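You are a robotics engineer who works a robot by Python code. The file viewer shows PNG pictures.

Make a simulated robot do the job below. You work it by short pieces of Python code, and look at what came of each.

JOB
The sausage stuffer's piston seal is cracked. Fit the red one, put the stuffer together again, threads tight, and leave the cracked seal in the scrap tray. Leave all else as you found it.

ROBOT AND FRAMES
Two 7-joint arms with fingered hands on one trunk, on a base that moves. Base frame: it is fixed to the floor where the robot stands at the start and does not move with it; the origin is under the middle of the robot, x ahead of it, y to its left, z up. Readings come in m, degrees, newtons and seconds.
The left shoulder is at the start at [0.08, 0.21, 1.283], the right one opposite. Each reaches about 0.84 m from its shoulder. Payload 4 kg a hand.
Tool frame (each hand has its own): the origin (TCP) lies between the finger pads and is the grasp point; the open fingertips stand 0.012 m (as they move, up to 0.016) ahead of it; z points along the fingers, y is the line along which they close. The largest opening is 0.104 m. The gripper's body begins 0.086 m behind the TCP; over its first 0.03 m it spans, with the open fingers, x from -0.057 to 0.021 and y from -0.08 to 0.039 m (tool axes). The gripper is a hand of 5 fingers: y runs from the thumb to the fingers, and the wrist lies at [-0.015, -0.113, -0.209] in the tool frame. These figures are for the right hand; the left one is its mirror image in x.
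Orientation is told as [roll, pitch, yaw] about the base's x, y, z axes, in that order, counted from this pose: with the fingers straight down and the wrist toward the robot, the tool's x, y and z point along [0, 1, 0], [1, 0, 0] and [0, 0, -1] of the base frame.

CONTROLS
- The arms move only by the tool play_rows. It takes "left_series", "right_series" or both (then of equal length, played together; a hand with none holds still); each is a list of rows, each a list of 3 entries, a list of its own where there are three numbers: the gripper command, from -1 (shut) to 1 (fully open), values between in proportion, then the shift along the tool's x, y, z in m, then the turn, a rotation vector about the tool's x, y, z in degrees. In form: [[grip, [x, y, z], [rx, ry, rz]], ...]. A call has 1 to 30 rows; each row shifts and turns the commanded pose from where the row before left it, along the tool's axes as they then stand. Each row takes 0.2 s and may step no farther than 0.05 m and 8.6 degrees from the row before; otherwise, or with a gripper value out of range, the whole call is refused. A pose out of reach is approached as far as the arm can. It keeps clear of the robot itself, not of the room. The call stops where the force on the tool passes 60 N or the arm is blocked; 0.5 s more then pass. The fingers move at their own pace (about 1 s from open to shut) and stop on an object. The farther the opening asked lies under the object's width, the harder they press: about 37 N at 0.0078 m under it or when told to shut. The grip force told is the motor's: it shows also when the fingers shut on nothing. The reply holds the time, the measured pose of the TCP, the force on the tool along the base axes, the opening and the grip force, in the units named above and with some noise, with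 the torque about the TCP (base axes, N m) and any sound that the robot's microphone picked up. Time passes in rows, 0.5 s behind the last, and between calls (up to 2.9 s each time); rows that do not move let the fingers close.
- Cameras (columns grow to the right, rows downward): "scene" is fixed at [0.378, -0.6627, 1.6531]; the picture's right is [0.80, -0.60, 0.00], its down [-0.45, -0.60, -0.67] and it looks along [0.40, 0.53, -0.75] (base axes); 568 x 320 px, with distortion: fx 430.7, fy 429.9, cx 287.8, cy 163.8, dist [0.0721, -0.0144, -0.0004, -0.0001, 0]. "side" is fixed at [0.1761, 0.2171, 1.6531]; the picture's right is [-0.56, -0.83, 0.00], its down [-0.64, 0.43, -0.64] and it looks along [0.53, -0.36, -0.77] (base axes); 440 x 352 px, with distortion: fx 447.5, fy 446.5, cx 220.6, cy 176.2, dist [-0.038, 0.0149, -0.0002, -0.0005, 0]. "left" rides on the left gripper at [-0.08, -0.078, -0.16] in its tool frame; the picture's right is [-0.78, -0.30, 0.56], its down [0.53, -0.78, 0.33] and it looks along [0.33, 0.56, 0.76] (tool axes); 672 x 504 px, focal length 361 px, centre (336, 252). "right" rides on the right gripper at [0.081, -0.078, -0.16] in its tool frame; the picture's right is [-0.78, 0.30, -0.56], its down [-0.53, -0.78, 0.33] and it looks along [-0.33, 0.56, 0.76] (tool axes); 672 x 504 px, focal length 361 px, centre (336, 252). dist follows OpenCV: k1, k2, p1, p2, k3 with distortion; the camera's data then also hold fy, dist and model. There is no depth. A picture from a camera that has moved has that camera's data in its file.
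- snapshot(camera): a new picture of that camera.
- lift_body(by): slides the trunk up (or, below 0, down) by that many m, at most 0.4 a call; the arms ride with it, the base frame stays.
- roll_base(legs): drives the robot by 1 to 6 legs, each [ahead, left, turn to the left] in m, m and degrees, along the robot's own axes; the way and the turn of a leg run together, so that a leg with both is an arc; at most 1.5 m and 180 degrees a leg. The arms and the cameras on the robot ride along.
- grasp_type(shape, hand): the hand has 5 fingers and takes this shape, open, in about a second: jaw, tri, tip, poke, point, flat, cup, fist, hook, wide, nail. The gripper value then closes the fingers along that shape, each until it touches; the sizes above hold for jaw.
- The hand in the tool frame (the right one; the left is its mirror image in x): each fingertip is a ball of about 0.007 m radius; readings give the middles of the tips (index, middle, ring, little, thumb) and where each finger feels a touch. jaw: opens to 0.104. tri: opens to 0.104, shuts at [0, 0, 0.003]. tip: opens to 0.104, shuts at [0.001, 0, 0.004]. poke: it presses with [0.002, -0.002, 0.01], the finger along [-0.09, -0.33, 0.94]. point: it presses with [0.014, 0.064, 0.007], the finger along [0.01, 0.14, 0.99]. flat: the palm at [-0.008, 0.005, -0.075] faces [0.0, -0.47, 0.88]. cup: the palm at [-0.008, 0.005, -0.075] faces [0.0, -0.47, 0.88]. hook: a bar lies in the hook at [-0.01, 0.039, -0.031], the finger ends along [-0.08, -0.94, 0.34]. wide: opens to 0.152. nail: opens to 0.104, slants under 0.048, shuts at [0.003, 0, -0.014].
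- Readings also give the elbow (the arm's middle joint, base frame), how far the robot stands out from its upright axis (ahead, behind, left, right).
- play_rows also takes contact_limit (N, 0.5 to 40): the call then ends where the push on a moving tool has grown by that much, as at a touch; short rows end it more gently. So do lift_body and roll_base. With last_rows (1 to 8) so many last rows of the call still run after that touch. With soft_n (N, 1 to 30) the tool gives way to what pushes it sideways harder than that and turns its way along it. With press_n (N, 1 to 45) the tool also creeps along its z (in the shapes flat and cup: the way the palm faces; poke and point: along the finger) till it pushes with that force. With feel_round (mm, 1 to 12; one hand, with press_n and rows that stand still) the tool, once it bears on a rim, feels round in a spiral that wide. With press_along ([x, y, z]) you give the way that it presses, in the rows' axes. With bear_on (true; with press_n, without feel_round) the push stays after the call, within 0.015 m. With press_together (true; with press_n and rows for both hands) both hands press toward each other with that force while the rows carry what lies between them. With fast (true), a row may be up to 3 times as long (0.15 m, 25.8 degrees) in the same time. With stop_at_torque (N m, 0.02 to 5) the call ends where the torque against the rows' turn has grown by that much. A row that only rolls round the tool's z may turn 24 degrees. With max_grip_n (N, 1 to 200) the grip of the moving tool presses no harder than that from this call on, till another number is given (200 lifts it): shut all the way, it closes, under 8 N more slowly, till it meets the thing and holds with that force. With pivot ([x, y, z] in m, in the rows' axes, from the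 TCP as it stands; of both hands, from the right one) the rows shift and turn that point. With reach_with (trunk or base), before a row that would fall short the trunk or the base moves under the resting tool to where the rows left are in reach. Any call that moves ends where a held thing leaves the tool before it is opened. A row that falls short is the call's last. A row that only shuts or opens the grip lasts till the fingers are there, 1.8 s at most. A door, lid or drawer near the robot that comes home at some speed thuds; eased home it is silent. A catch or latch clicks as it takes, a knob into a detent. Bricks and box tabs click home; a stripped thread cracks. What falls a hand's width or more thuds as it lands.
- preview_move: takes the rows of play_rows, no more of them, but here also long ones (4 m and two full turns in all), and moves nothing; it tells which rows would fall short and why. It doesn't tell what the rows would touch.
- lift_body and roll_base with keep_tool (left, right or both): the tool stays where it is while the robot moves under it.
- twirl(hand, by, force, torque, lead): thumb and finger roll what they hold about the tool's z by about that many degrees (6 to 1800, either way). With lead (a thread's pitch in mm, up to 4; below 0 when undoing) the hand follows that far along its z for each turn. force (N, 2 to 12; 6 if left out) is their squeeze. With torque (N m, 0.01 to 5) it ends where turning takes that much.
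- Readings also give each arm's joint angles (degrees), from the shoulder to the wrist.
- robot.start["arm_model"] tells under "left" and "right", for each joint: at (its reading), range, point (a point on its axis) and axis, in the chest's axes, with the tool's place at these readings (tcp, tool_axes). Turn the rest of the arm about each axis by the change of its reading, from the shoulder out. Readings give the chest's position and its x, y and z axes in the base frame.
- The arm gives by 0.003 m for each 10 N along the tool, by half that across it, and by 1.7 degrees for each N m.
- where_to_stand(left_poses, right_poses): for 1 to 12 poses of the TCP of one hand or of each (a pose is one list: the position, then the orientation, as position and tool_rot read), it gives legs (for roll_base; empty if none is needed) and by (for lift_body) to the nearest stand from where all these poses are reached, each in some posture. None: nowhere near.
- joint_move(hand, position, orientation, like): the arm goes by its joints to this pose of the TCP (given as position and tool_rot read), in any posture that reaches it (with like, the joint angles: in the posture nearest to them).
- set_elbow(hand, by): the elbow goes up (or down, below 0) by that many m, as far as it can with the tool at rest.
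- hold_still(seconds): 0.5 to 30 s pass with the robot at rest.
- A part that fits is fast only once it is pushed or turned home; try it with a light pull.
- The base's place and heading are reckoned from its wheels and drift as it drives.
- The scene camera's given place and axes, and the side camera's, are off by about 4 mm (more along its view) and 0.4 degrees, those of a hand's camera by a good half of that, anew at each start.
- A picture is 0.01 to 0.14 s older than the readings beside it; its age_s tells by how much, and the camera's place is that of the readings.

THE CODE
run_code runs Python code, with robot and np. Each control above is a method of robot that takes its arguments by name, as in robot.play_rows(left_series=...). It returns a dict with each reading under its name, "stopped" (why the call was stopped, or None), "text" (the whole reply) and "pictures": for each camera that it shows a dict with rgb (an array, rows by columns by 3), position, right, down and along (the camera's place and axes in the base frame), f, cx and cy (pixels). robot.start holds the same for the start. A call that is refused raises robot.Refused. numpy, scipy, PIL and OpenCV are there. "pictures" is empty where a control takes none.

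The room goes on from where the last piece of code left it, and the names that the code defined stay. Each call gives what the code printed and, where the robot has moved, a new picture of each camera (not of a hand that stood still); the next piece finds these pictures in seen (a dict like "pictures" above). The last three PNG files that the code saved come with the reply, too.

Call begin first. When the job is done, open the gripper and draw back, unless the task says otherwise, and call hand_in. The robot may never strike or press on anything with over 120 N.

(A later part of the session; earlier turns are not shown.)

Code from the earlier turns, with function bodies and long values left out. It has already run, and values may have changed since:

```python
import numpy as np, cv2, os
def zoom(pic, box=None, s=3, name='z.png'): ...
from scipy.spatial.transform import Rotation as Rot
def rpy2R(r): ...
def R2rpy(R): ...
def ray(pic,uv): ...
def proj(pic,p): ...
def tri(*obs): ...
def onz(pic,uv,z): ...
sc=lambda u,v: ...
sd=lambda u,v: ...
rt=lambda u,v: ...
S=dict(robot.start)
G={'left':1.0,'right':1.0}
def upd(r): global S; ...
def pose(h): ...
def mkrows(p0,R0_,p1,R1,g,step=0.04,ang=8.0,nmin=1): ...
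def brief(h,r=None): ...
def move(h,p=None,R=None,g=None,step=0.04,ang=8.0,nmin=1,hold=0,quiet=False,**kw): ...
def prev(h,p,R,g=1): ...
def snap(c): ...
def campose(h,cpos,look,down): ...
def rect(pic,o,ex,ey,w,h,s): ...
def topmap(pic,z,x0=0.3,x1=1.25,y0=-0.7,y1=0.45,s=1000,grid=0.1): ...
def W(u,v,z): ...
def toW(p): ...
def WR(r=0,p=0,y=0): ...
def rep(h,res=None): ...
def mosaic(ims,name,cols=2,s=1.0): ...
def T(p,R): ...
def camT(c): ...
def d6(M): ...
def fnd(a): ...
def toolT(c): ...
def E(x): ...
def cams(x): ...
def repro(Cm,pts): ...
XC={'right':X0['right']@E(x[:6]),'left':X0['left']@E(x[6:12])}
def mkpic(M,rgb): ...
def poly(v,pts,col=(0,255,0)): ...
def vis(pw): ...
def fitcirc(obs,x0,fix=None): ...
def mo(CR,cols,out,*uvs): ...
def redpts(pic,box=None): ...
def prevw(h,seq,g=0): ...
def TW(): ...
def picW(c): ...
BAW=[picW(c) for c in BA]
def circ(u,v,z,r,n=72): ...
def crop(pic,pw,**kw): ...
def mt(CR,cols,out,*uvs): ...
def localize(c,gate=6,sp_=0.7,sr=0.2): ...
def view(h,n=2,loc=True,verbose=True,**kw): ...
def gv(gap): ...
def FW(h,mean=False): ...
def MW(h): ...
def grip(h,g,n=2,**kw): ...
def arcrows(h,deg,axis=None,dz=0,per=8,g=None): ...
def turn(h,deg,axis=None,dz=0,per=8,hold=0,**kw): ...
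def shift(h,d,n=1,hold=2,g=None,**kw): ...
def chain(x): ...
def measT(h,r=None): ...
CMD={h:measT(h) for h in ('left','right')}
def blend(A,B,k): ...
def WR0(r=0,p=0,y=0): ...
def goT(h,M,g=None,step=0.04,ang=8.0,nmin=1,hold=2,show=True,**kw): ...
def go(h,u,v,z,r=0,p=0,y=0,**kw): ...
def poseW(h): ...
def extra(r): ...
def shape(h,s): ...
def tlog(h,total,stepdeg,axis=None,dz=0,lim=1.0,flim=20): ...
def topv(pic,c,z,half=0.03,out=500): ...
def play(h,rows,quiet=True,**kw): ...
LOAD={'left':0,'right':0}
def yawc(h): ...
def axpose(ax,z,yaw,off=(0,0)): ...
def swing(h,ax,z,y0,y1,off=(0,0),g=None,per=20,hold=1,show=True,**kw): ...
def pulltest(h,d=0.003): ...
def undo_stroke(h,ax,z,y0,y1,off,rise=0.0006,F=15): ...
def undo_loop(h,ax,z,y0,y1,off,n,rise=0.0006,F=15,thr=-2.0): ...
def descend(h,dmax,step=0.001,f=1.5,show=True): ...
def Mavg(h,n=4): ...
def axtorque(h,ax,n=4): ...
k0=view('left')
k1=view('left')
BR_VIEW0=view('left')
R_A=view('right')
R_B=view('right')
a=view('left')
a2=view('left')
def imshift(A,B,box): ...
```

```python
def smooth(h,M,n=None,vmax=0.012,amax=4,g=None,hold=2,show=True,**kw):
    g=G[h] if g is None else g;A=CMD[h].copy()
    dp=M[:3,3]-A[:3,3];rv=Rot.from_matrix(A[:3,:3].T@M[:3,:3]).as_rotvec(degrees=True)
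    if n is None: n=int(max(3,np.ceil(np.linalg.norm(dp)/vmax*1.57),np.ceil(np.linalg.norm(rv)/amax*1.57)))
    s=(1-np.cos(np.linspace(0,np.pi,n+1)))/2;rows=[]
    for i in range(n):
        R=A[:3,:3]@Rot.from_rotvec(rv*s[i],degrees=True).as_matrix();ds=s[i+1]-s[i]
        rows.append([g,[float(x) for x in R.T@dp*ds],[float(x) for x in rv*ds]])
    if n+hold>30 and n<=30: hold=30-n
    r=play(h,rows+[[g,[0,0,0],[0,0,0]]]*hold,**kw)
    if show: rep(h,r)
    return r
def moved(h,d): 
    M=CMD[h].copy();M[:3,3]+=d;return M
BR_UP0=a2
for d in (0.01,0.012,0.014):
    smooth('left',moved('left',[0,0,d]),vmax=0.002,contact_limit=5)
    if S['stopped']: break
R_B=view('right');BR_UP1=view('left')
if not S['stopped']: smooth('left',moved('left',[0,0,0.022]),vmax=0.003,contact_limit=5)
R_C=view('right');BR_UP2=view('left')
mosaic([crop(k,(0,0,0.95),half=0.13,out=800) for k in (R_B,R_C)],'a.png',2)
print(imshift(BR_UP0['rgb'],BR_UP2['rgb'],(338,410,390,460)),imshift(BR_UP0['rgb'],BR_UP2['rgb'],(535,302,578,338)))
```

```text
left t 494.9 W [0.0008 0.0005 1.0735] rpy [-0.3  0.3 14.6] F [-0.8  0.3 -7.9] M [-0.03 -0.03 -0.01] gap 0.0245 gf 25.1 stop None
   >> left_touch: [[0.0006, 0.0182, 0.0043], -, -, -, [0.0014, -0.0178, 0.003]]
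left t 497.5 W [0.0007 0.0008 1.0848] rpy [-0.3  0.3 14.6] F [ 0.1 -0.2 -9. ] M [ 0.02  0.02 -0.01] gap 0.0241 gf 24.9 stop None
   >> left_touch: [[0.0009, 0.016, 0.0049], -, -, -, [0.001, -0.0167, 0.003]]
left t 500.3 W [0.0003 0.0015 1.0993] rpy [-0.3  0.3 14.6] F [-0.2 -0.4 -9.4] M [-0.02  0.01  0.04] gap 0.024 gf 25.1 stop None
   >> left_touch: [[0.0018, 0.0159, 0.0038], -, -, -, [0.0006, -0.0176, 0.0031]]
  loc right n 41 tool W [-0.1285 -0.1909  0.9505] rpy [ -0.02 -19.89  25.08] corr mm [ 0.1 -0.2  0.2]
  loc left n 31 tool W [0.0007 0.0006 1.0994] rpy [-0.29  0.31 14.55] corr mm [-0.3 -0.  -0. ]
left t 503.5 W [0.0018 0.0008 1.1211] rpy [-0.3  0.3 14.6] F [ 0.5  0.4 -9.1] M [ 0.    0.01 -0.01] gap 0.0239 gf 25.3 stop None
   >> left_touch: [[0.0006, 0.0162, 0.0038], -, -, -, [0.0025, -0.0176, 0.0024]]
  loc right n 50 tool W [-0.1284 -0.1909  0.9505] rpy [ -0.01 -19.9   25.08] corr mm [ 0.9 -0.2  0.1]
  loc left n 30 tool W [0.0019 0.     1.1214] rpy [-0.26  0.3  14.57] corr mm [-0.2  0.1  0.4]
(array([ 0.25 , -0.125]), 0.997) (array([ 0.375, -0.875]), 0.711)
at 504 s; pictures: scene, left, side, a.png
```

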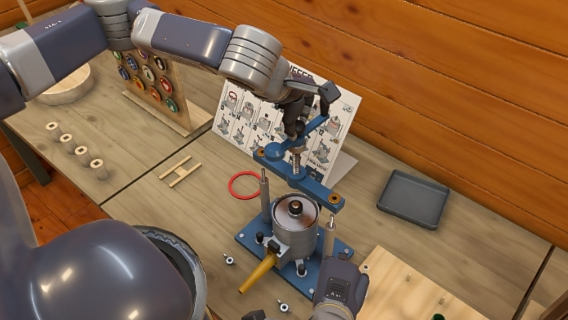

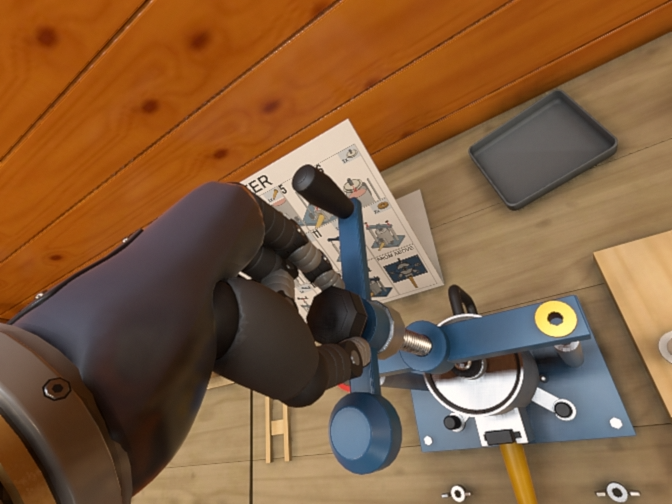

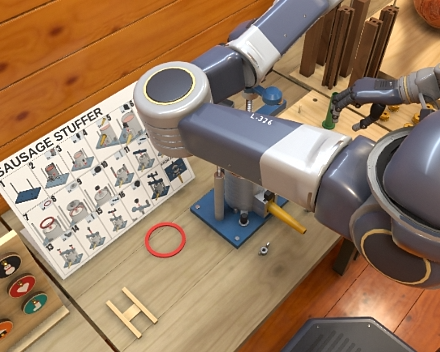

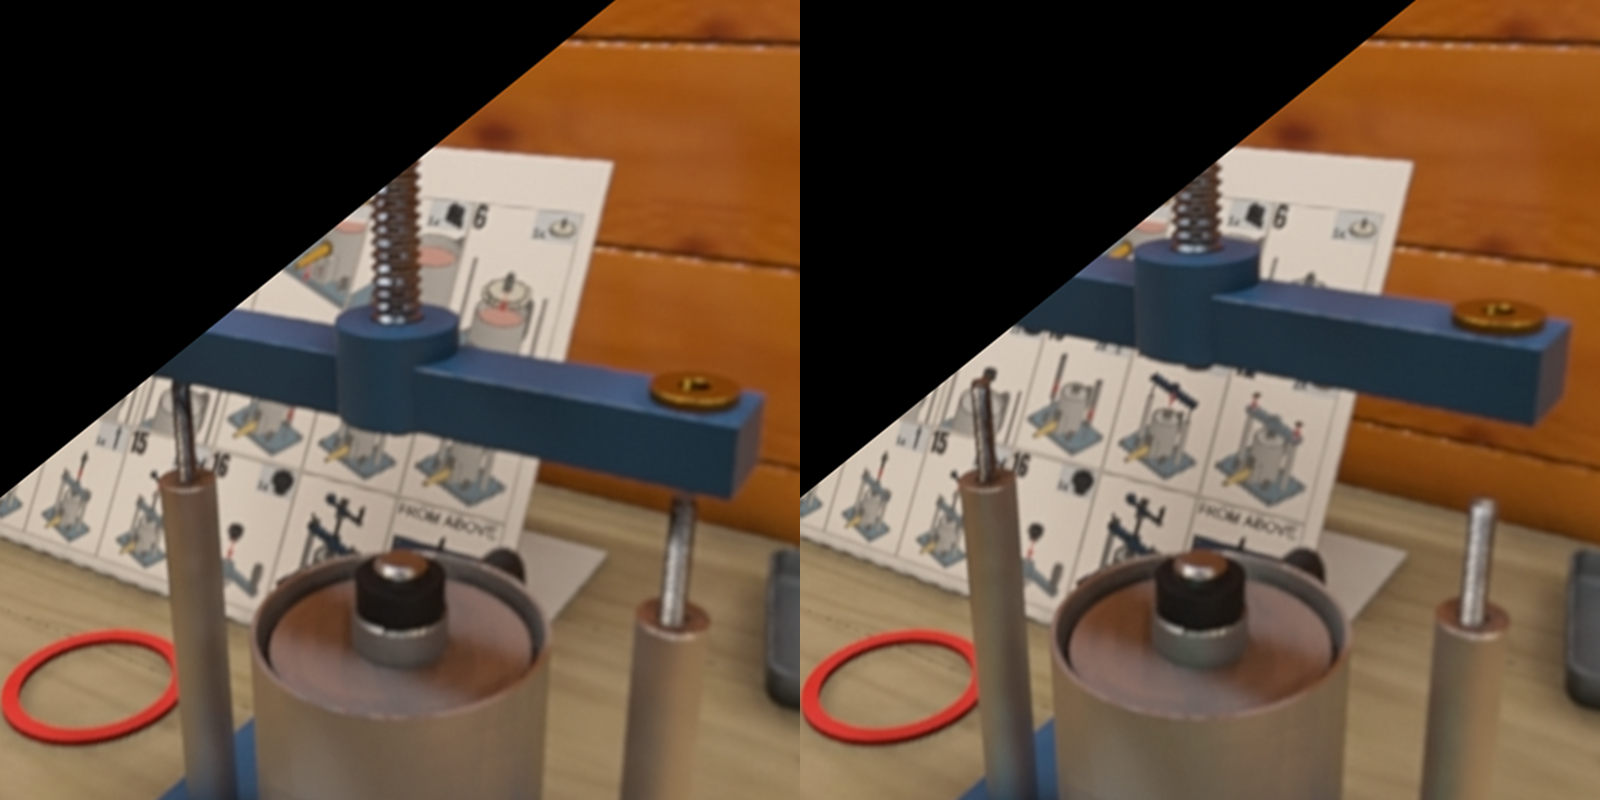

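```python
BR_TOP=CMD['left'].copy();BR_TOPVIEW=BR_UP2
prevw('left',[(-0.066,0.2,1.12,0,0,14.5),(-0.066,0.399,1.10,0,0,14.5),(-0.066,0.399,1.0,0,0,14.5),(-0.066,0.399,0.88,0,0,14.5)])
M=BR_TOP.copy();M[:3,3]=[-0.04,0.25,1.12];smooth('left',M,vmax=0.014)
a=view('left')
print(imshift(BR_UP0['rgb'],a['rgb'],(338,410,390,460)),imshift(BR_UP2['rgb'],a['rgb'],(535,302,578,338)))
```

```text
[1, 2, 3, 4] every row is in reach
left fingertips at the last pose, as now bent (base frame): [[0.591, 0.169, 0.877], [0.567, 0.167, 0.94], [0.558, 0.181, 0.947], [0.551, 0.191, 0.951], [0.554, 0.151, 0.878]]
left t 511.2 W [-0.0401  0.2491  1.1209] rpy [-0.4  0.3 14.6] F [-0.7  0.  -8.9] M [-0.01  0.01 -0.01] gap 0.0239 gf 25.4 stop None
   >> left_touch: [[0.0008, 0.0161, 0.0047], -, -, -, [0.0014, -0.0177, 0.0033]]
  loc left n 213 tool W [-0.0398  0.249   1.1203] rpy [-0.27  0.32 14.57] corr mm [-0.3  0.1 -0.4]
(array([ 0.125, -0.75 ]), 0.957) (array([-0.5  ,  1.375]), 0.99)
at 511 s; pictures: scene, left, side
```

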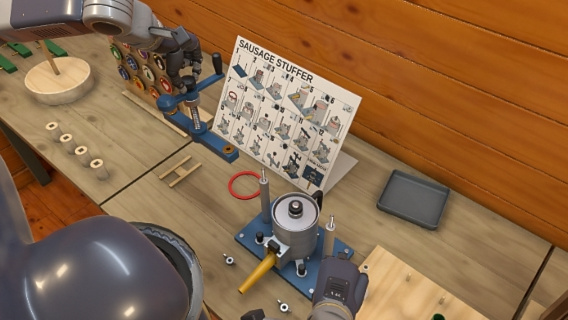

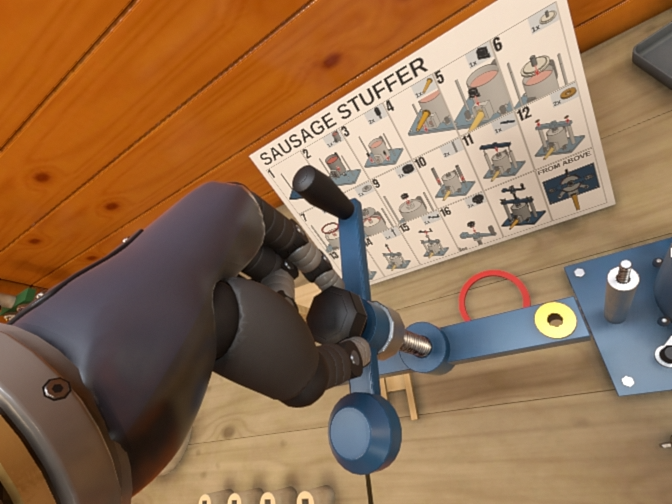

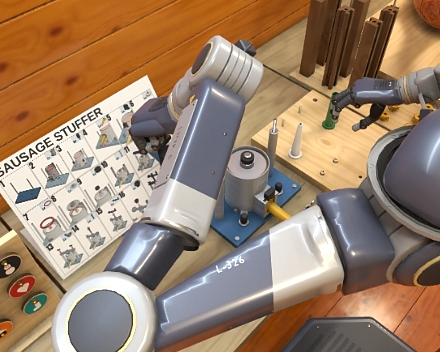

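```python
M=BR_TOP.copy();M[:3,3]=[-0.066,0.399,1.06];smooth('left',M,vmax=0.014,show=False)
M[:3,3]=[-0.066,0.399,0.897];smooth('left',M,vmax=0.012)
a=view('left')
go('right',-0.16,-0.12,0.98,0,-20,40)
M[:3,3]=[-0.066,0.399,0.887];smooth('left',M,vmax=0.002,contact_limit=4)
for i in range(14):
    play('left',[[-1,[0,0,0.001],[0,0,0]]]+[[-1,[0,0,0],[0,0,0]]]*3)
    F=FW('left',True);print(CMD['left'][2,3].round(4),measT('left')[2,3].round(4),F.round(1),MW('left').round(2))
    if F[2]>-1.2: break
b=view('left')
sn=picW(snap('scene'))
mosaic([crop(b,(-0.066,0.399,0.74),half=0.12,out=700),crop(sn,(-0.066,0.399,0.78),half=0.14,out=700)],'a.png',2)
```

```text
left t 520.5 W [-0.0674  0.3988  0.8961] rpy [-0.4  0.3 14.6] F [-0.2  0.  -9.6] M [-0.01  0.    0.03] gap 0.0238 gf 24.8 stop None
   >> left_touch: [[0.0007, 0.016, 0.0038], -, -, -, [0.001, -0.0164, 0.0029]]
  loc left n 31 tool W [-0.0672  0.3979  0.8962] rpy [-0.35  0.29 14.59] corr mm [ 0.2 -0.3  0. ]
right t 522.6 W [-0.1581 -0.1214  0.9795] rpy [ -0.1 -20.1  40. ] F [-0.4  0.2 -0.3] M [-0.01 -0.05  0.  ] gap 0.0349 gf 0.1 stop None
   >> left_touch: [[0.0014, 0.0157, 0.0049], -, -, -, [0.0003, -0.0167, 0.003]]
left t 524.8 W [-0.0659  0.3996  0.8871] rpy [-0.4  0.3 14.6] F [-0.1  0.6 -8.6] M [-0.02 -0.04  0.01] gap 0.0238 gf 24.6 stop None
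   >> left_touch: [[0.0009, 0.0166, 0.0041], -, -, -, [0.0009, -0.0164, 0.0033]]
0.886 0.8846 [-0.1  0.1 -8.9] [-0.02 -0.01 -0.04]
0.885 0.8852 [-0.1 -0.1 -8.7] [0. 0. 0.]
0.884 0.8842 [ 0.1 -0.6 -8.1] [-0.04 -0.01 -0.02]
0.883 0.884 [-0.4 -0.7 -5.3] [-0.02 -0.02  0.01]
0.882 0.8839 [ 0.3 -0.6 -4.2] [-0.03  0.01 -0.03]
0.881 0.8839 [ 0.5 -1.2 -1.8] [-0.04  0.02  0.  ]
0.88 0.8836 [ 0.6 -1.9  0.1] [0.03 0.01 0.04]
  loc left n 24 tool W [-0.0668  0.3965  0.8831] rpy [-0.32  0.28 14.6 ] corr mm [-0.2  0.1 -0.1]
at 531 s; pictures: scene, right, left, side, a.png
```

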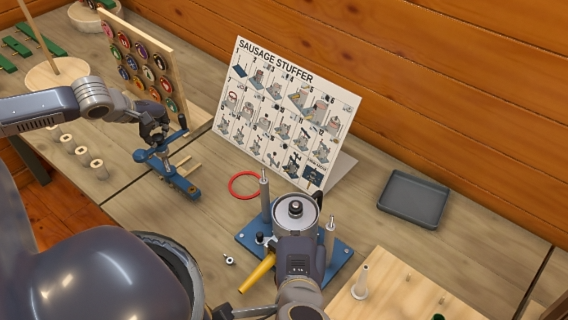

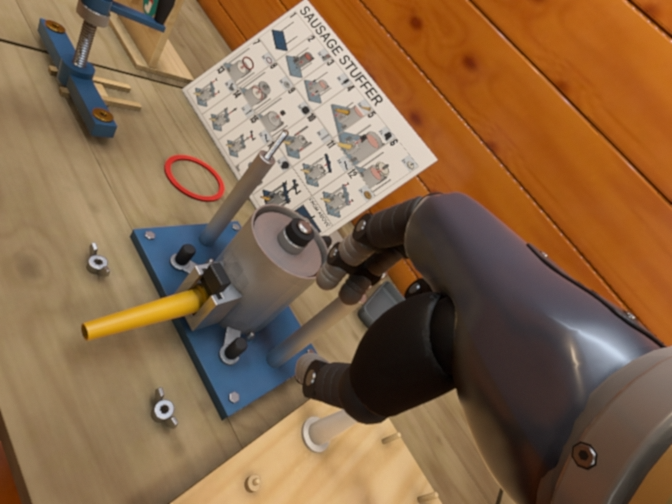

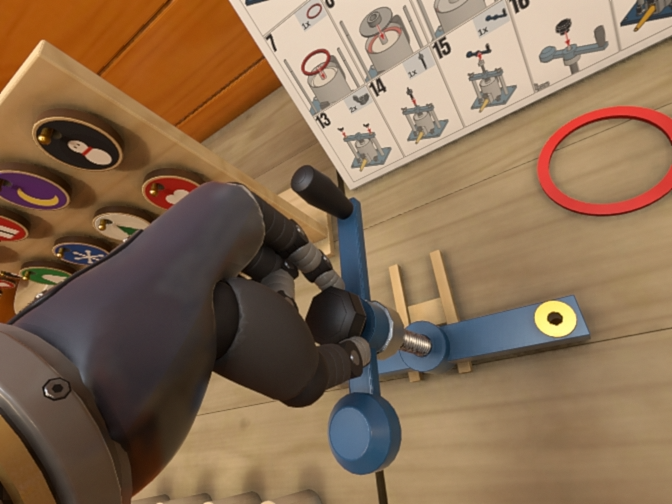

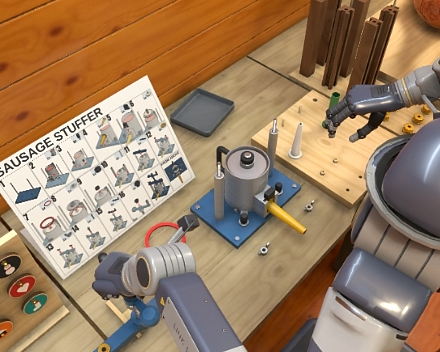

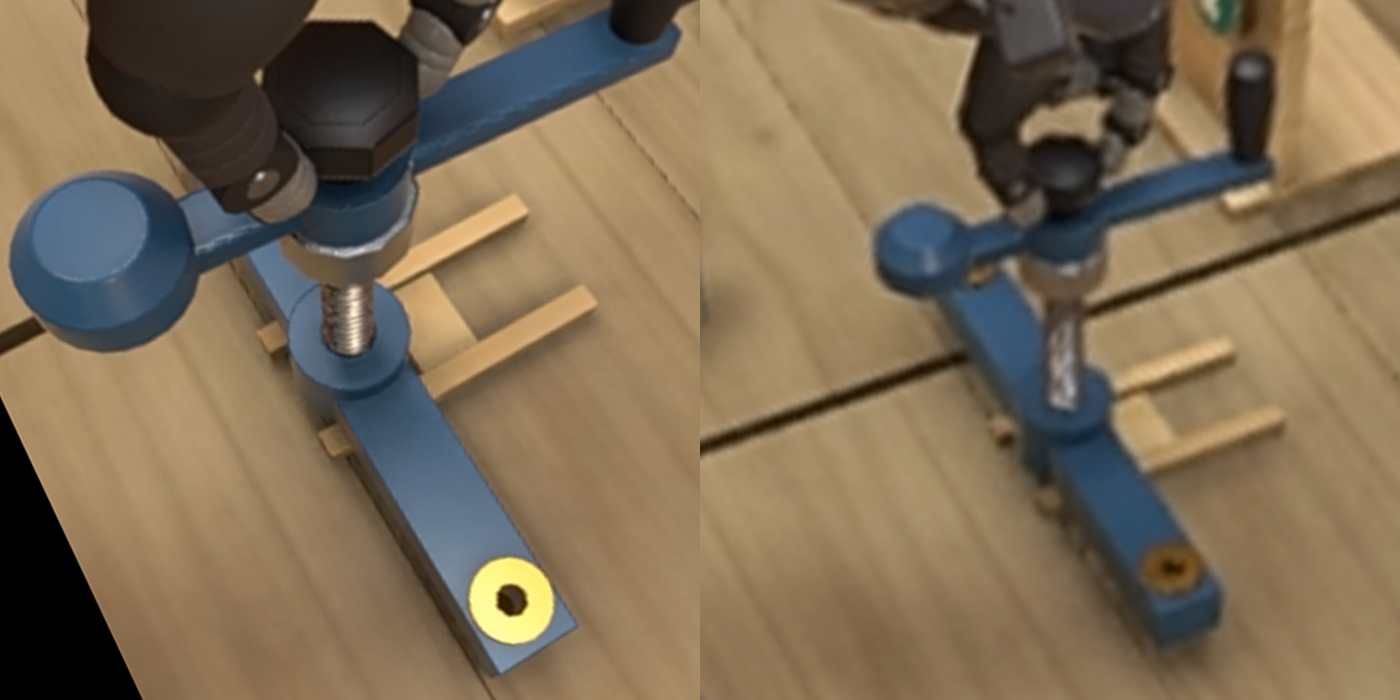

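```python
R_E=view('right')
CR=[crop(k,(0,0,0.885),half=0.03,out=500,draw=[circ(0,0,0.8868,0.016)]) for k in (R_B,R_E,BAW[3])]+[crop(R_C,(0.0,0,0.965),half=0.03,out=500),crop(R_E,(-0.066,0.399,0.735),half=0.06,out=500),crop(BAW[12],(0,0,0.885),half=0.03,out=500,draw=[circ(0,0,0.8868,0.016)])]
mosaic(CR,'a.png',3)
print(R_E['position'],R_B['position'],BAW[3]['position'])
```

```text
loc right n 185 tool W [-0.1585 -0.1214  0.9801] rpy [ -0.11 -20.03  40.07] corr mm [ 0.5  0.5 -0.1]
[-0.3103 -0.1408  1.1057] [-0.2799 -0.1704  1.0766] [-0.327 -0.025  0.968]
at 531 s; pictures: a.png
```

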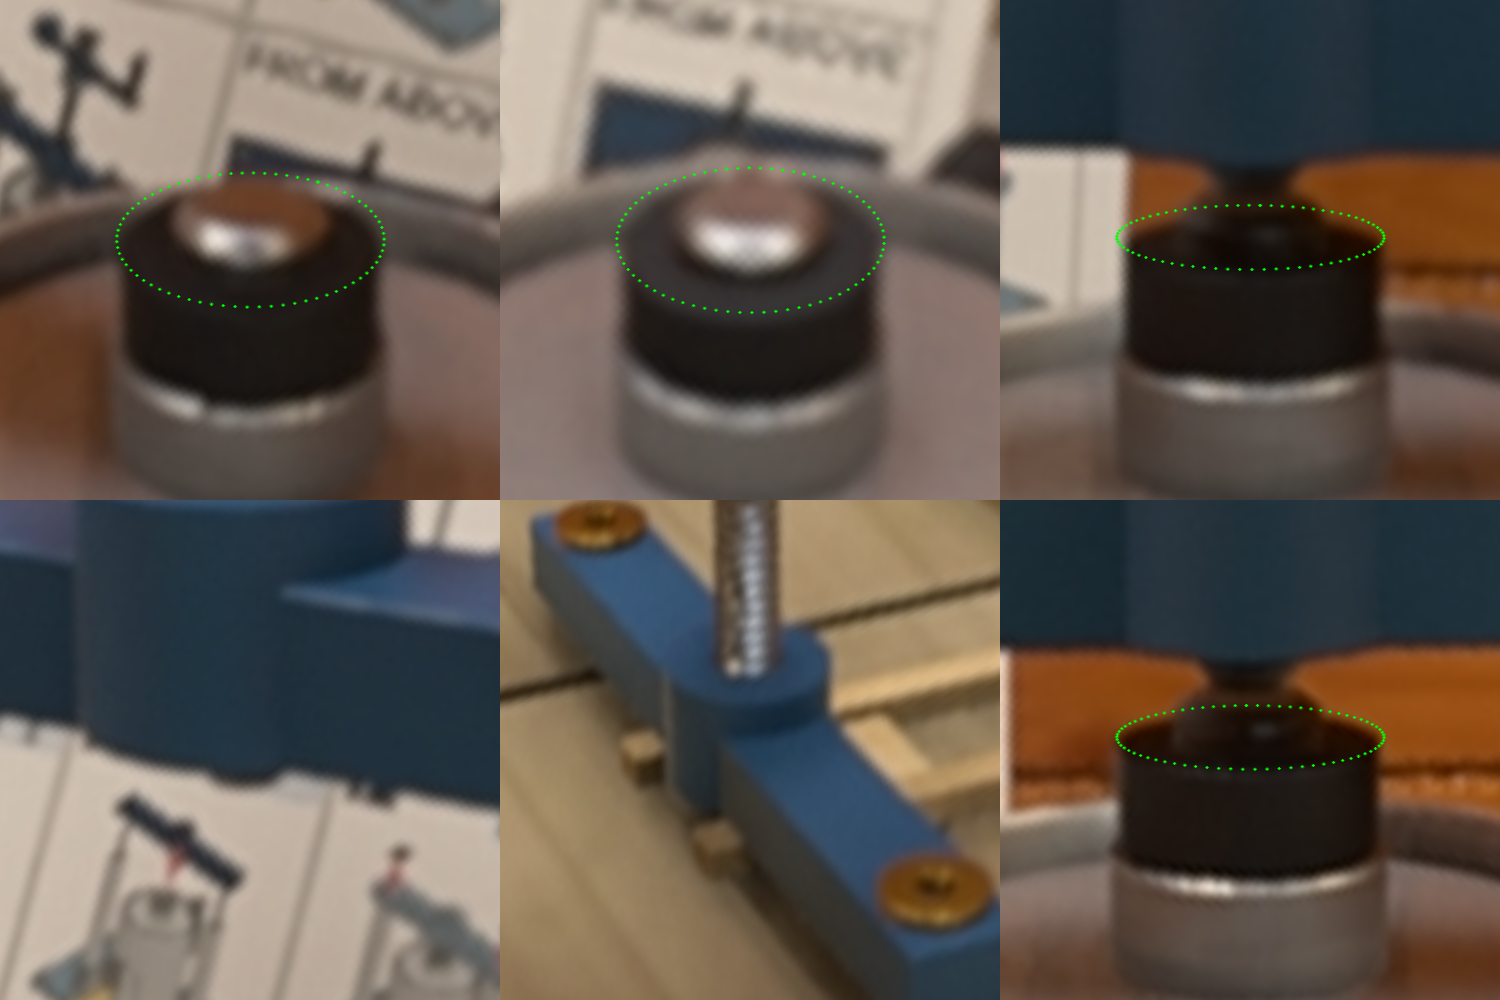

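```python
print(toW(S['left_elbow']),toW(S['right_elbow']))
for q in [(-0.15,0.16,0.80,-35,-10,45),(-0.13,0.20,0.80,-30,-20,50),(-0.15,0.17,0.83,0,-30,70)]:
    R=WR0(*q[3:]);M=T(q[:3],R)@XC['right'];c=mkpic(M,None)
    print(q,'cam',M[:3,3].round(3),'px',proj(c,np.array([-0.066,0.399,0.73])).round(0),'wrist',(np.array(q[:3])+R@[-0.015,-0.113,-0.209]).round(3))
    prevw('right',[(-0.17,0.05,0.98,0,-20,50),q])
```

```text
[-0.4649  0.4835  1.118 ] [-0.4279 -0.4788  1.271 ]
(-0.15, 0.16, 0.8, -35, -10, 45) cam [-0.328  0.209  0.871] px [244.  -5.] wrist [-0.327  0.135  0.957]
[1, 2] every row is in reach
right fingertips at the last pose, as now bent (base frame): [[0.55, -0.066, 0.795], [0.561, -0.075, 0.805], [0.521, -0.099, 0.857], [0.524, -0.104, 0.868], [0.527, -0.112, 0.792]]
(-0.13, 0.2, 0.8, -30, -20, 50) cam [-0.316  0.216  0.867] px [212.  90.] wrist [-0.31   0.128  0.938]
[1, 2] every row is in reach
right fingertips at the last pose, as now bent (base frame): [[0.558, -0.021, 0.8], [0.57, -0.031, 0.809], [0.533, -0.068, 0.853], [0.536, -0.075, 0.864], [0.541, -0.069, 0.788]]
(-0.15, 0.17, 0.83, 0, -30, 70) cam [-0.278  0.059  0.932] px [279. 237.] wrist [-0.205 -0.025  0.954]
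[1, 2] every row is in reach
right fingertips at the last pose, as now bent (base frame): [[0.532, -0.056, 0.838], [0.55, -0.058, 0.838], [0.558, -0.117, 0.873], [0.568, -0.123, 0.879], [0.535, -0.101, 0.814]]
at 531 s; pictures: scene, side
```

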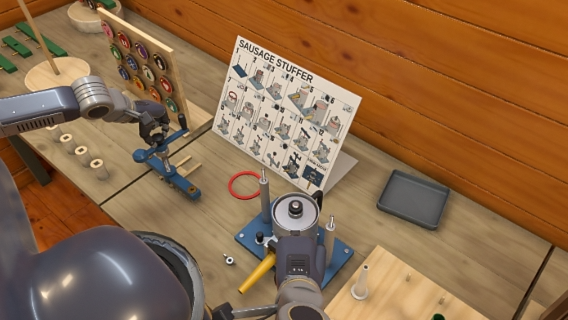

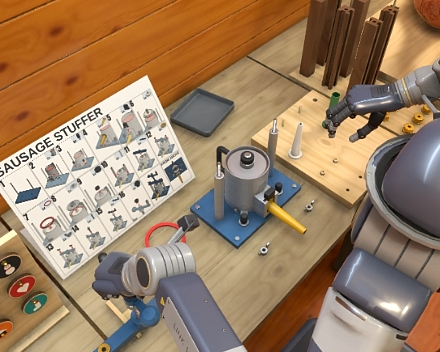

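```python
go('right',-0.17,0.05,0.97,0,-20,50,show=False)
go('right',-0.15,0.17,0.86,-20,-20,50,show=False)
go('right',-0.13,0.21,0.775,-32,-24,50,contact_limit=6)
R_F=view('right')
CR=[crop(R_F,(-0.066,0.399,0.735),half=0.06,out=800),crop(b,(-0.066,0.399,0.735),half=0.06,out=800)]
mosaic(CR,'a.png',2)
```

```text
right t 539.6 W [-0.1301  0.2097  0.7734] rpy [-32.  -24.1  49.9] F [ 0.1  0.4 -0.7] M [ 0.   -0.03  0.  ] gap 0.0353 gf 0.0 stop None
   >> left_touch: [[0.0003, 0.0163, 0.0044], -, -, -, [0.0003, -0.0171, 0.0029]]
  loc right n 15 tool W [-0.1292  0.2105  0.7733] rpy [-32.04 -24.32  49.98] corr mm [-0.1  0.1 -0. ]
at 540 s; pictures: scene, right, side, a.png
```

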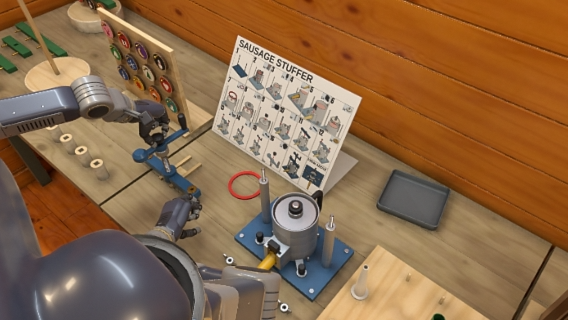

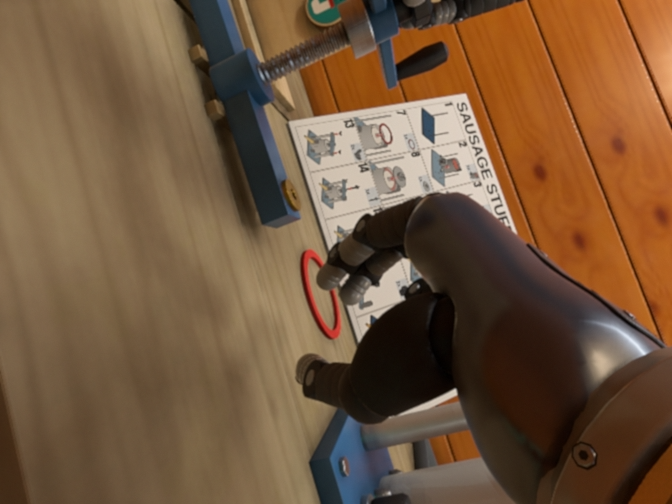

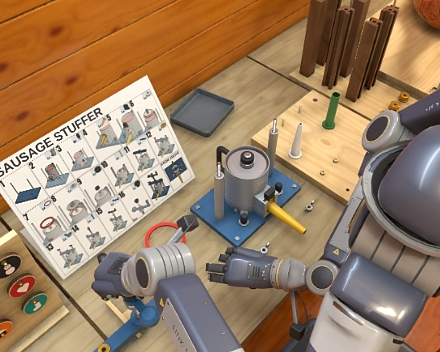

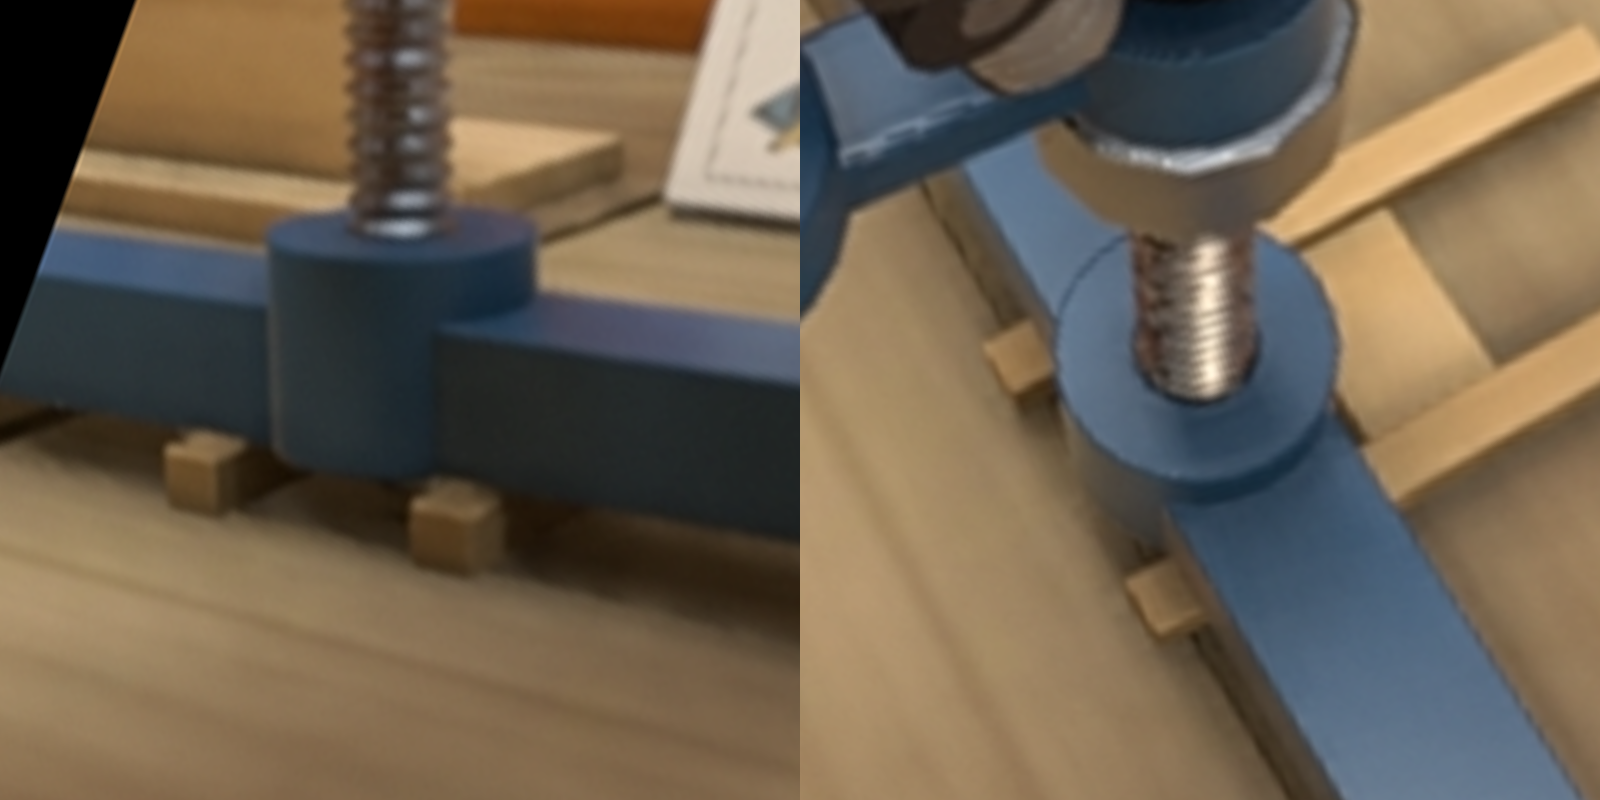

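```python
print('rail R front-right top',mt(CR,2,800,(467,524),(1160,640)))
print('rail R front-left top',mt(CR,2,800,(410,510),(1125,580)))
print('rail L front-right top',mt(CR,2,800,(217,463),(1011,396)))
print('rail R bottom',onz(CR[0],(467,575),0.72))
print('bridge top at boss',mt(CR,2,800,(440,327),(1166,508)))
print('boss top centre',mt(CR,2,800,(402,235),(1197,352)))
def onu(pic,uv,u):
    o,v=ray(pic,uv);return (o+v*(u-o[0])/v[0]).round(4)
p,_=mt(CR,2,800,(440,327),(1166,508))
print('bridge bottom edge',onu(CR[0],(440,476),p[0]),onu(CR[0],(790,538),p[0]),onu(CR[0],(100,413),p[0]))
```

```text
rail R front-right top (array([-0.0889,  0.372 ,  0.7276]), [3.0, 2.8])
rail R front-left top (array([-0.0886,  0.3821,  0.7276]), [0.8, 0.7])
rail L front-right top (array([-0.0893,  0.4159,  0.7284]), [2.2, 2.1])
rail R bottom [-0.0885  0.3726  0.72  ]
bridge top at boss (array([-0.0814,  0.3819,  0.7522]), [0.0, 0.0])
boss top centre (array([-0.0677,  0.3972,  0.7607]), [1.5, 1.6])
bridge bottom edge [-0.0814  0.3817  0.7306] [-0.0814  0.3287  0.7324] [-0.0814  0.4454  0.7289]
at 540 s; pictures: none, as the robot has not moved
```

```python
play('left',[[-1,[0,0,-0.001],[0,0,0]]]*2+[[-1,[0,0,0],[0,0,0]]]*3);rep('left');print(FW('left',True))
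BR_PARK=view('left')
go('right',-0.15,0.17,0.86,-20,-20,50,show=False)
go('right',-0.17,0.03,0.98,0,-10,30,show=False)
go('right',-0.03,0.0,0.99,0,0,0,g=gv(0.05),show=False)
go('right',0,0,0.92,0,0,0,step=0.02,contact_limit=6)
a=view('right')
mosaic([crop(a,(0,0,0.87),half=0.06,out=800,draw=[circ(0,0,0.8868,0.0155)]),topv(a,(0,0),0.858,half=0.06,out=800)],'a.png',2)
```

```text
left t 540.7 W [-0.0657  0.3982  0.8839] rpy [-0.4  0.3 14.6] F [ 0.2 -1.5 -2.5] M [ 0.03  0.   -0.04] gap 0.0239 gf 24.8 stop None
[ 0.0636 -1.7208 -2.15  ]
  loc left n 23 tool W [-0.0669  0.3977  0.8839] rpy [-0.36  0.36 14.58] corr mm [-0.2 -0.1 -0. ]
   (rebased by [ 2.8  0.9 -0.4 -0.1 -0.3 -0.1] )
   (rebased by [-3.   1.4  0.9  0.3  0.3  0. ] )
right t 549.1 W [ 0.0001 -0.      0.9211] rpy [-0.2 -0.1  0. ] F [-0.3 -0.   1. ] M [-0.01  0.   -0.02] gap 0.0484 gf 0.0 stop None
   >> left_touch: [[0.0012, 0.016, 0.0044], -, -, -, [0.0006, -0.0168, 0.0032]]
  loc right n 77 tool W [ 0.0011 -0.0008  0.9207] rpy [-0.22 -0.07 -0.11] corr mm [ 0.2 -0.3 -0.4]
at 549 s; pictures: scene, right, side, a.png
```

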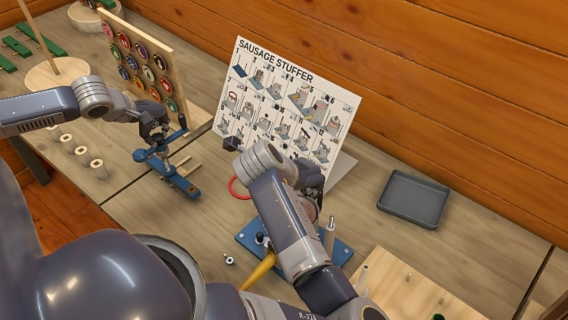

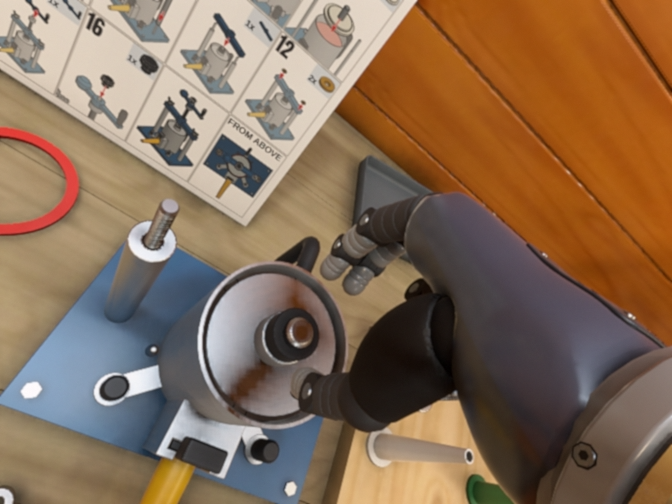

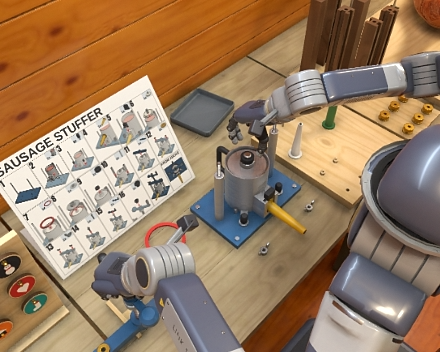

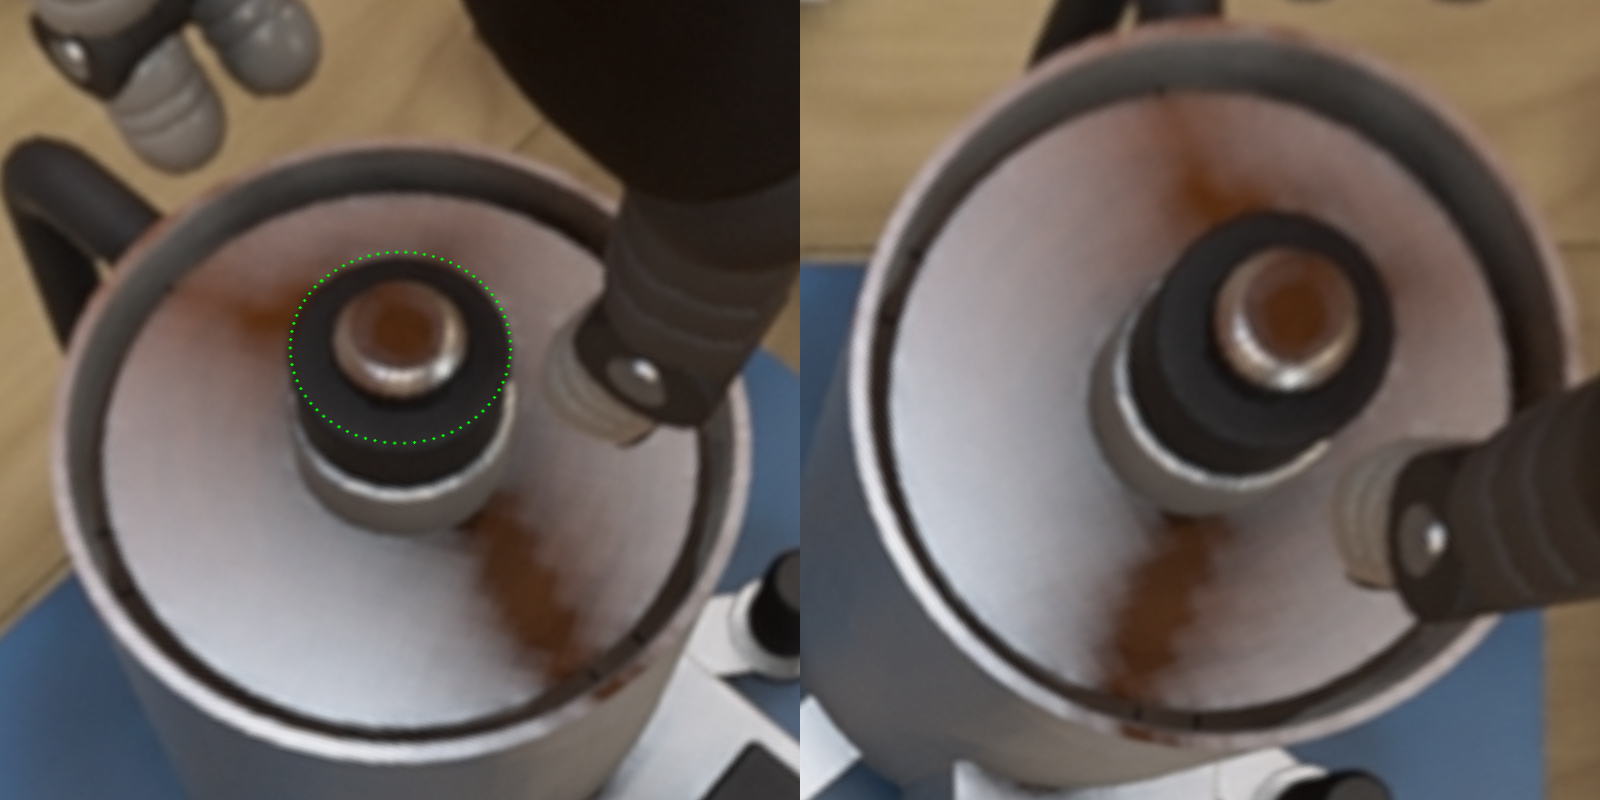

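```python
PN_VIEW0=a
PC=np.array([-0.0003,0.0])
CMD['right']=blend(CMD['right'],a['tool'],0.4)
go('right',PC[0]-0.0015,PC[1],0.884,0,0,0,step=0.01,contact_limit=5)
grip('right',-1,n=4,max_grip_n=14);print(S['right_fingertips'])
t,F=axtorque('right',PC,2);print(t,F)
for i in range(10):
    play('right',arcrows('right',4,PC))
    t,F=axtorque('right',PC,2);print(round(R2rpy(measT('right')[:3,:3])[2],1),round(t,3),F.round(1),S['right_gripper_force'],S['right_finger_gap'])
    if np.linalg.norm(F)>8: break
extra(S)
a=view('right')
mosaic([topv(k,(0,0),0.856,half=0.06,out=800) for k in (PN_VIEW0,a)],'a.png',2)
```

```text
right t 551.1 W [-0.0034  0.0018  0.8846] rpy [-0.2 -0.1  0. ] F [ 0.   0.7 -0.2] M [-0.01 -0.03  0.  ] gap 0.0484 gf 0.0 stop None
   >> left_touch: [[0.0014, 0.0155, 0.0041], -, -, -, [0.0011, -0.017, 0.0032]]
right t 554.0 W [-0.0027  0.0011  0.8843] rpy [-0.1 -0.2  0. ] F [1.2 1.  1.4] M [ 0.01 -0.    0.  ] gap 0.024 gf 9.4 stop None
   >> left_touch: [[0.0012, 0.016, 0.0048], -, -, -, [0.0005, -0.0172, 0.0032]]
   >> right_touch: [[0.007, 0.014, 0.0041], [-0.0067, 0.0144, 0.0045], -, -, [-0.0003, -0.0151, 0.0026]]
[[0.0084, 0.0176, 0.0034], [-0.0087, 0.018, 0.0037], [-0.0253, -0.0034, -0.0656], [-0.0372, -0.007, -0.0695], [0.0, -0.0215, 0.0033]]
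-0.04357326518170025 [0.8616 1.0232 0.145 ]
3.8 -0.033 [-0.2  1.   0. ] 13.7 0.0244
7.8 -0.047 [ 1.3  1.5 -0. ] 13.7 0.0243
12.1 -0.048 [0.7 2.2 0. ] 14.5 0.0244
15.7 -0.054 [ 2.6  1.5 -0. ] 14.1 0.0229
19.6 -0.036 [ 1.9  1.6 -0.2] 13.6 0.0224
23.8 -0.051 [1.7 1.5 0. ] 13.9 0.0222
27.6 -0.056 [ 1.7  1.7 -0.2] 14.1 0.0221
32.1 -0.08 [2.  1.7 1.6] 14.4 0.0221
36.1 -0.041 [1.9 1.8 1.4] 13.9 0.0221
39.8 -0.05 [2.1 2.1 0.2] 14.0 0.0221
   >> left_touch: [[0.0006, 0.0166, 0.0038], -, -, -, [0.0009, -0.0169, 0.002]]
   >> right_touch: [[0.0068, 0.014, 0.0039], [-0.0058, 0.0129, 0.0054], -, -, [0.0006, -0.0147, 0.0014]]
  loc right n 147 tool W [-0.0009 -0.001   0.8848] rpy [ 0.01 -0.15 39.7 ] corr mm [ 0.9 -0.3 -0.5]
at 571 s; pictures: scene, right, side, a.png
```

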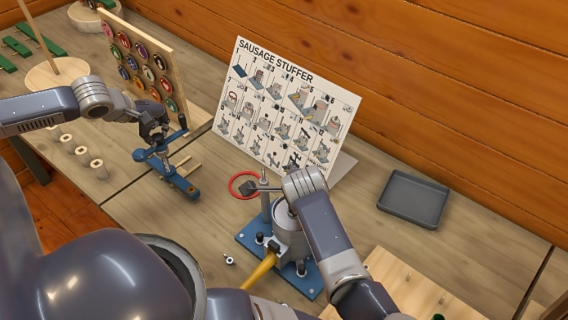

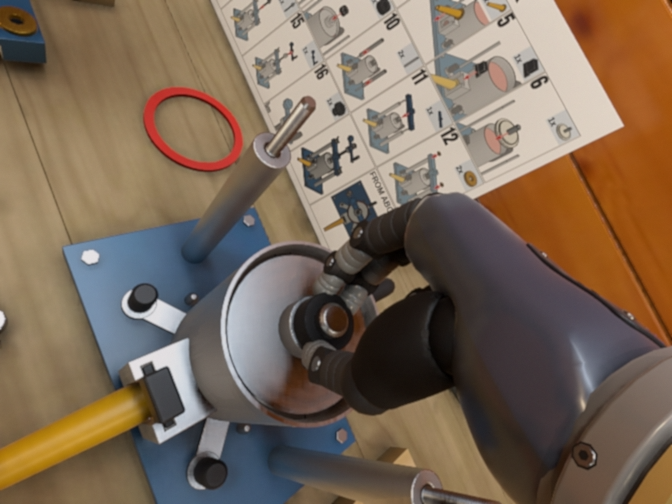

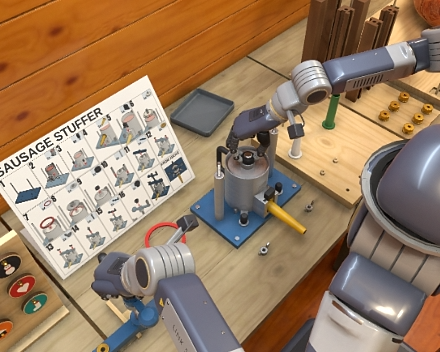

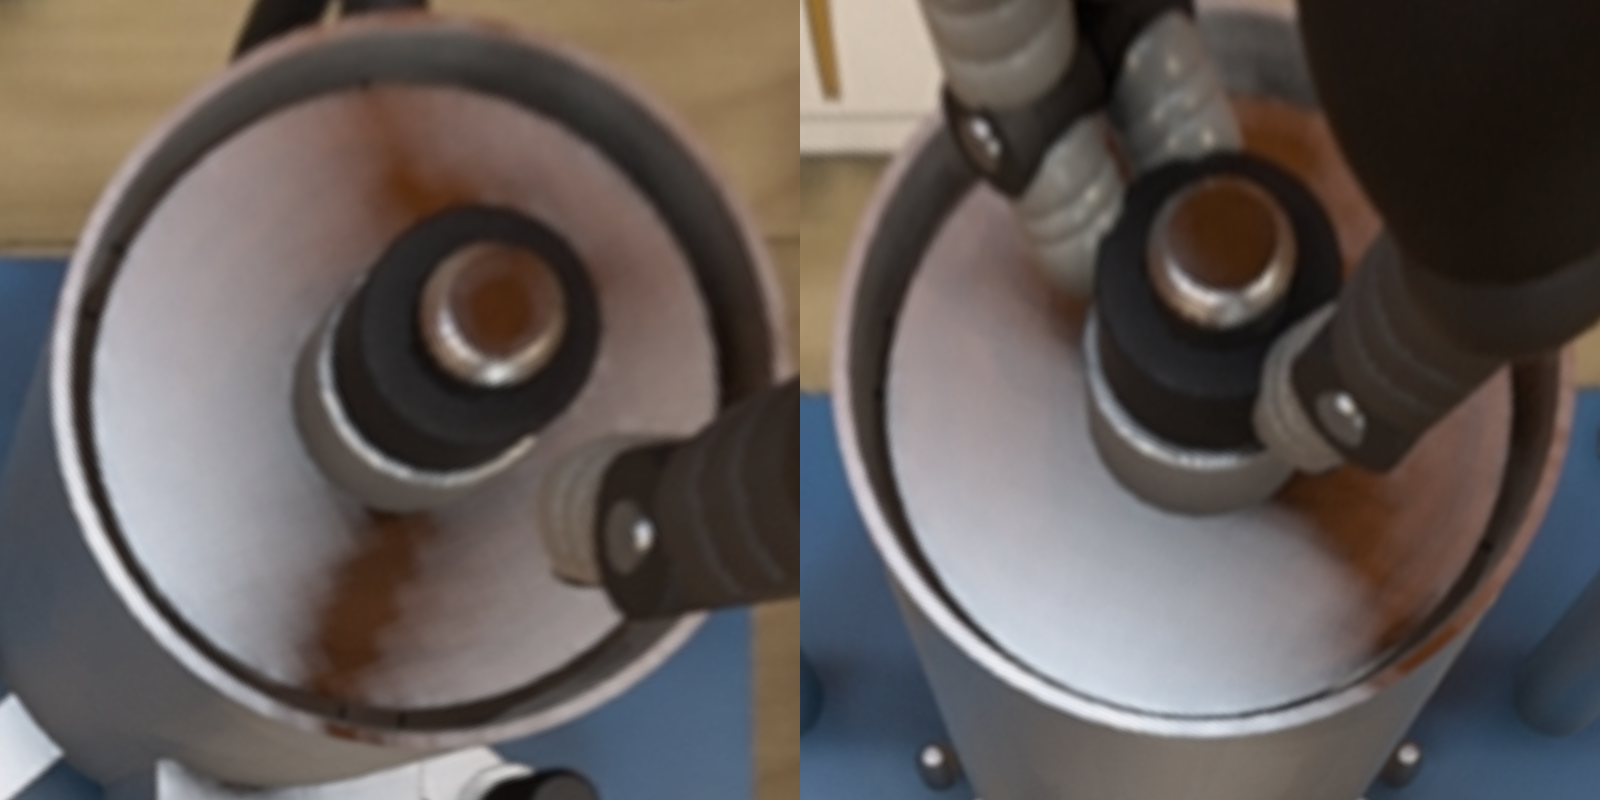

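```python
def unwrap(pic,z=0.855,r0=0.040,r1=0.056,c=None):
    c=PC if c is None else c
    th=np.radians(np.arange(0,360,0.25));rr=np.arange(r1,r0,-0.0002)
    TH_,RR=np.meshgrid(th,rr);pts=np.stack([c[0]+RR*np.cos(TH_),c[1]+RR*np.sin(TH_),z+0*RR],-1).reshape(-1,3)
    uv=proj(pic,pts).astype(np.float32);im=cv2.remap(pic['rgb'],uv[:,0].reshape(RR.shape),uv[:,1].reshape(RR.shape),cv2.INTER_CUBIC)
    im=(255*np.clip(im/160.,0,1)**0.6).astype(np.uint8)
    for d in range(0,360,20): cv2.putText(im,str(d),(d*4,10),0,0.35,(0,255,0));cv2.line(im,(d*4,0),(d*4,6),(0,255,0))
    return im
U=[PN_VIEW0,a]
for i in range(3):
    turn('right',20,PC,hold=2);U.append(view('right',verbose=False))
mosaic([unwrap(k) for k in U],'a.png',1,1.3)
```

```text
right t 571.6 W [-0.002  -0.0016  0.8848] rpy [-0.1 -0.2 59.9] F [2.3 2.7 0.7] M [ 0.03 -0.02 -0.06] gap 0.0222 gf 14.1 stop None
   >> left_touch: [[0.001, 0.0158, 0.0046], -, -, -, [0.0016, -0.0171, 0.0011]]
   >> right_touch: [[0.0077, 0.014, 0.0036], [-0.0075, 0.0127, 0.0043], -, -, [0.0016, -0.0148, 0.0024]]
right t 572.9 W [-0.0021  0.0008  0.884 ] rpy [ 0.1 -0.3 80. ] F [1.5 2.3 0.9] M [ 0.04 -0.01 -0.04] gap 0.0223 gf 14.4 stop None
   >> left_touch: [[0.0009, 0.016, 0.0037], -, -, -, [0.0015, -0.0173, 0.0021]]
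   >> right_touch: [[0.0087, 0.0137, 0.0045], [-0.0072, 0.0128, 0.0039], -, -, [-0.0001, -0.0161, 0.0023]]
right t 573.9 W [-0.0023  0.0006  0.8843] rpy [ -0.1  -0.2 100.1] F [1.  2.9 0.2] M [ 0.01  0.02 -0.11] gap 0.0214 gf 14.0 stop None
   >> left_touch: [[0.0013, 0.016, 0.0041], -, -, -, [0.0012, -0.0176, 0.0022]]
   >> right_touch: [[0.0088, 0.0132, 0.0038], [-0.0066, 0.0124, 0.0041], -, -, [0.0002, -0.0151, 0.0029]]
at 574 s; pictures: scene, right, side, a.png
```

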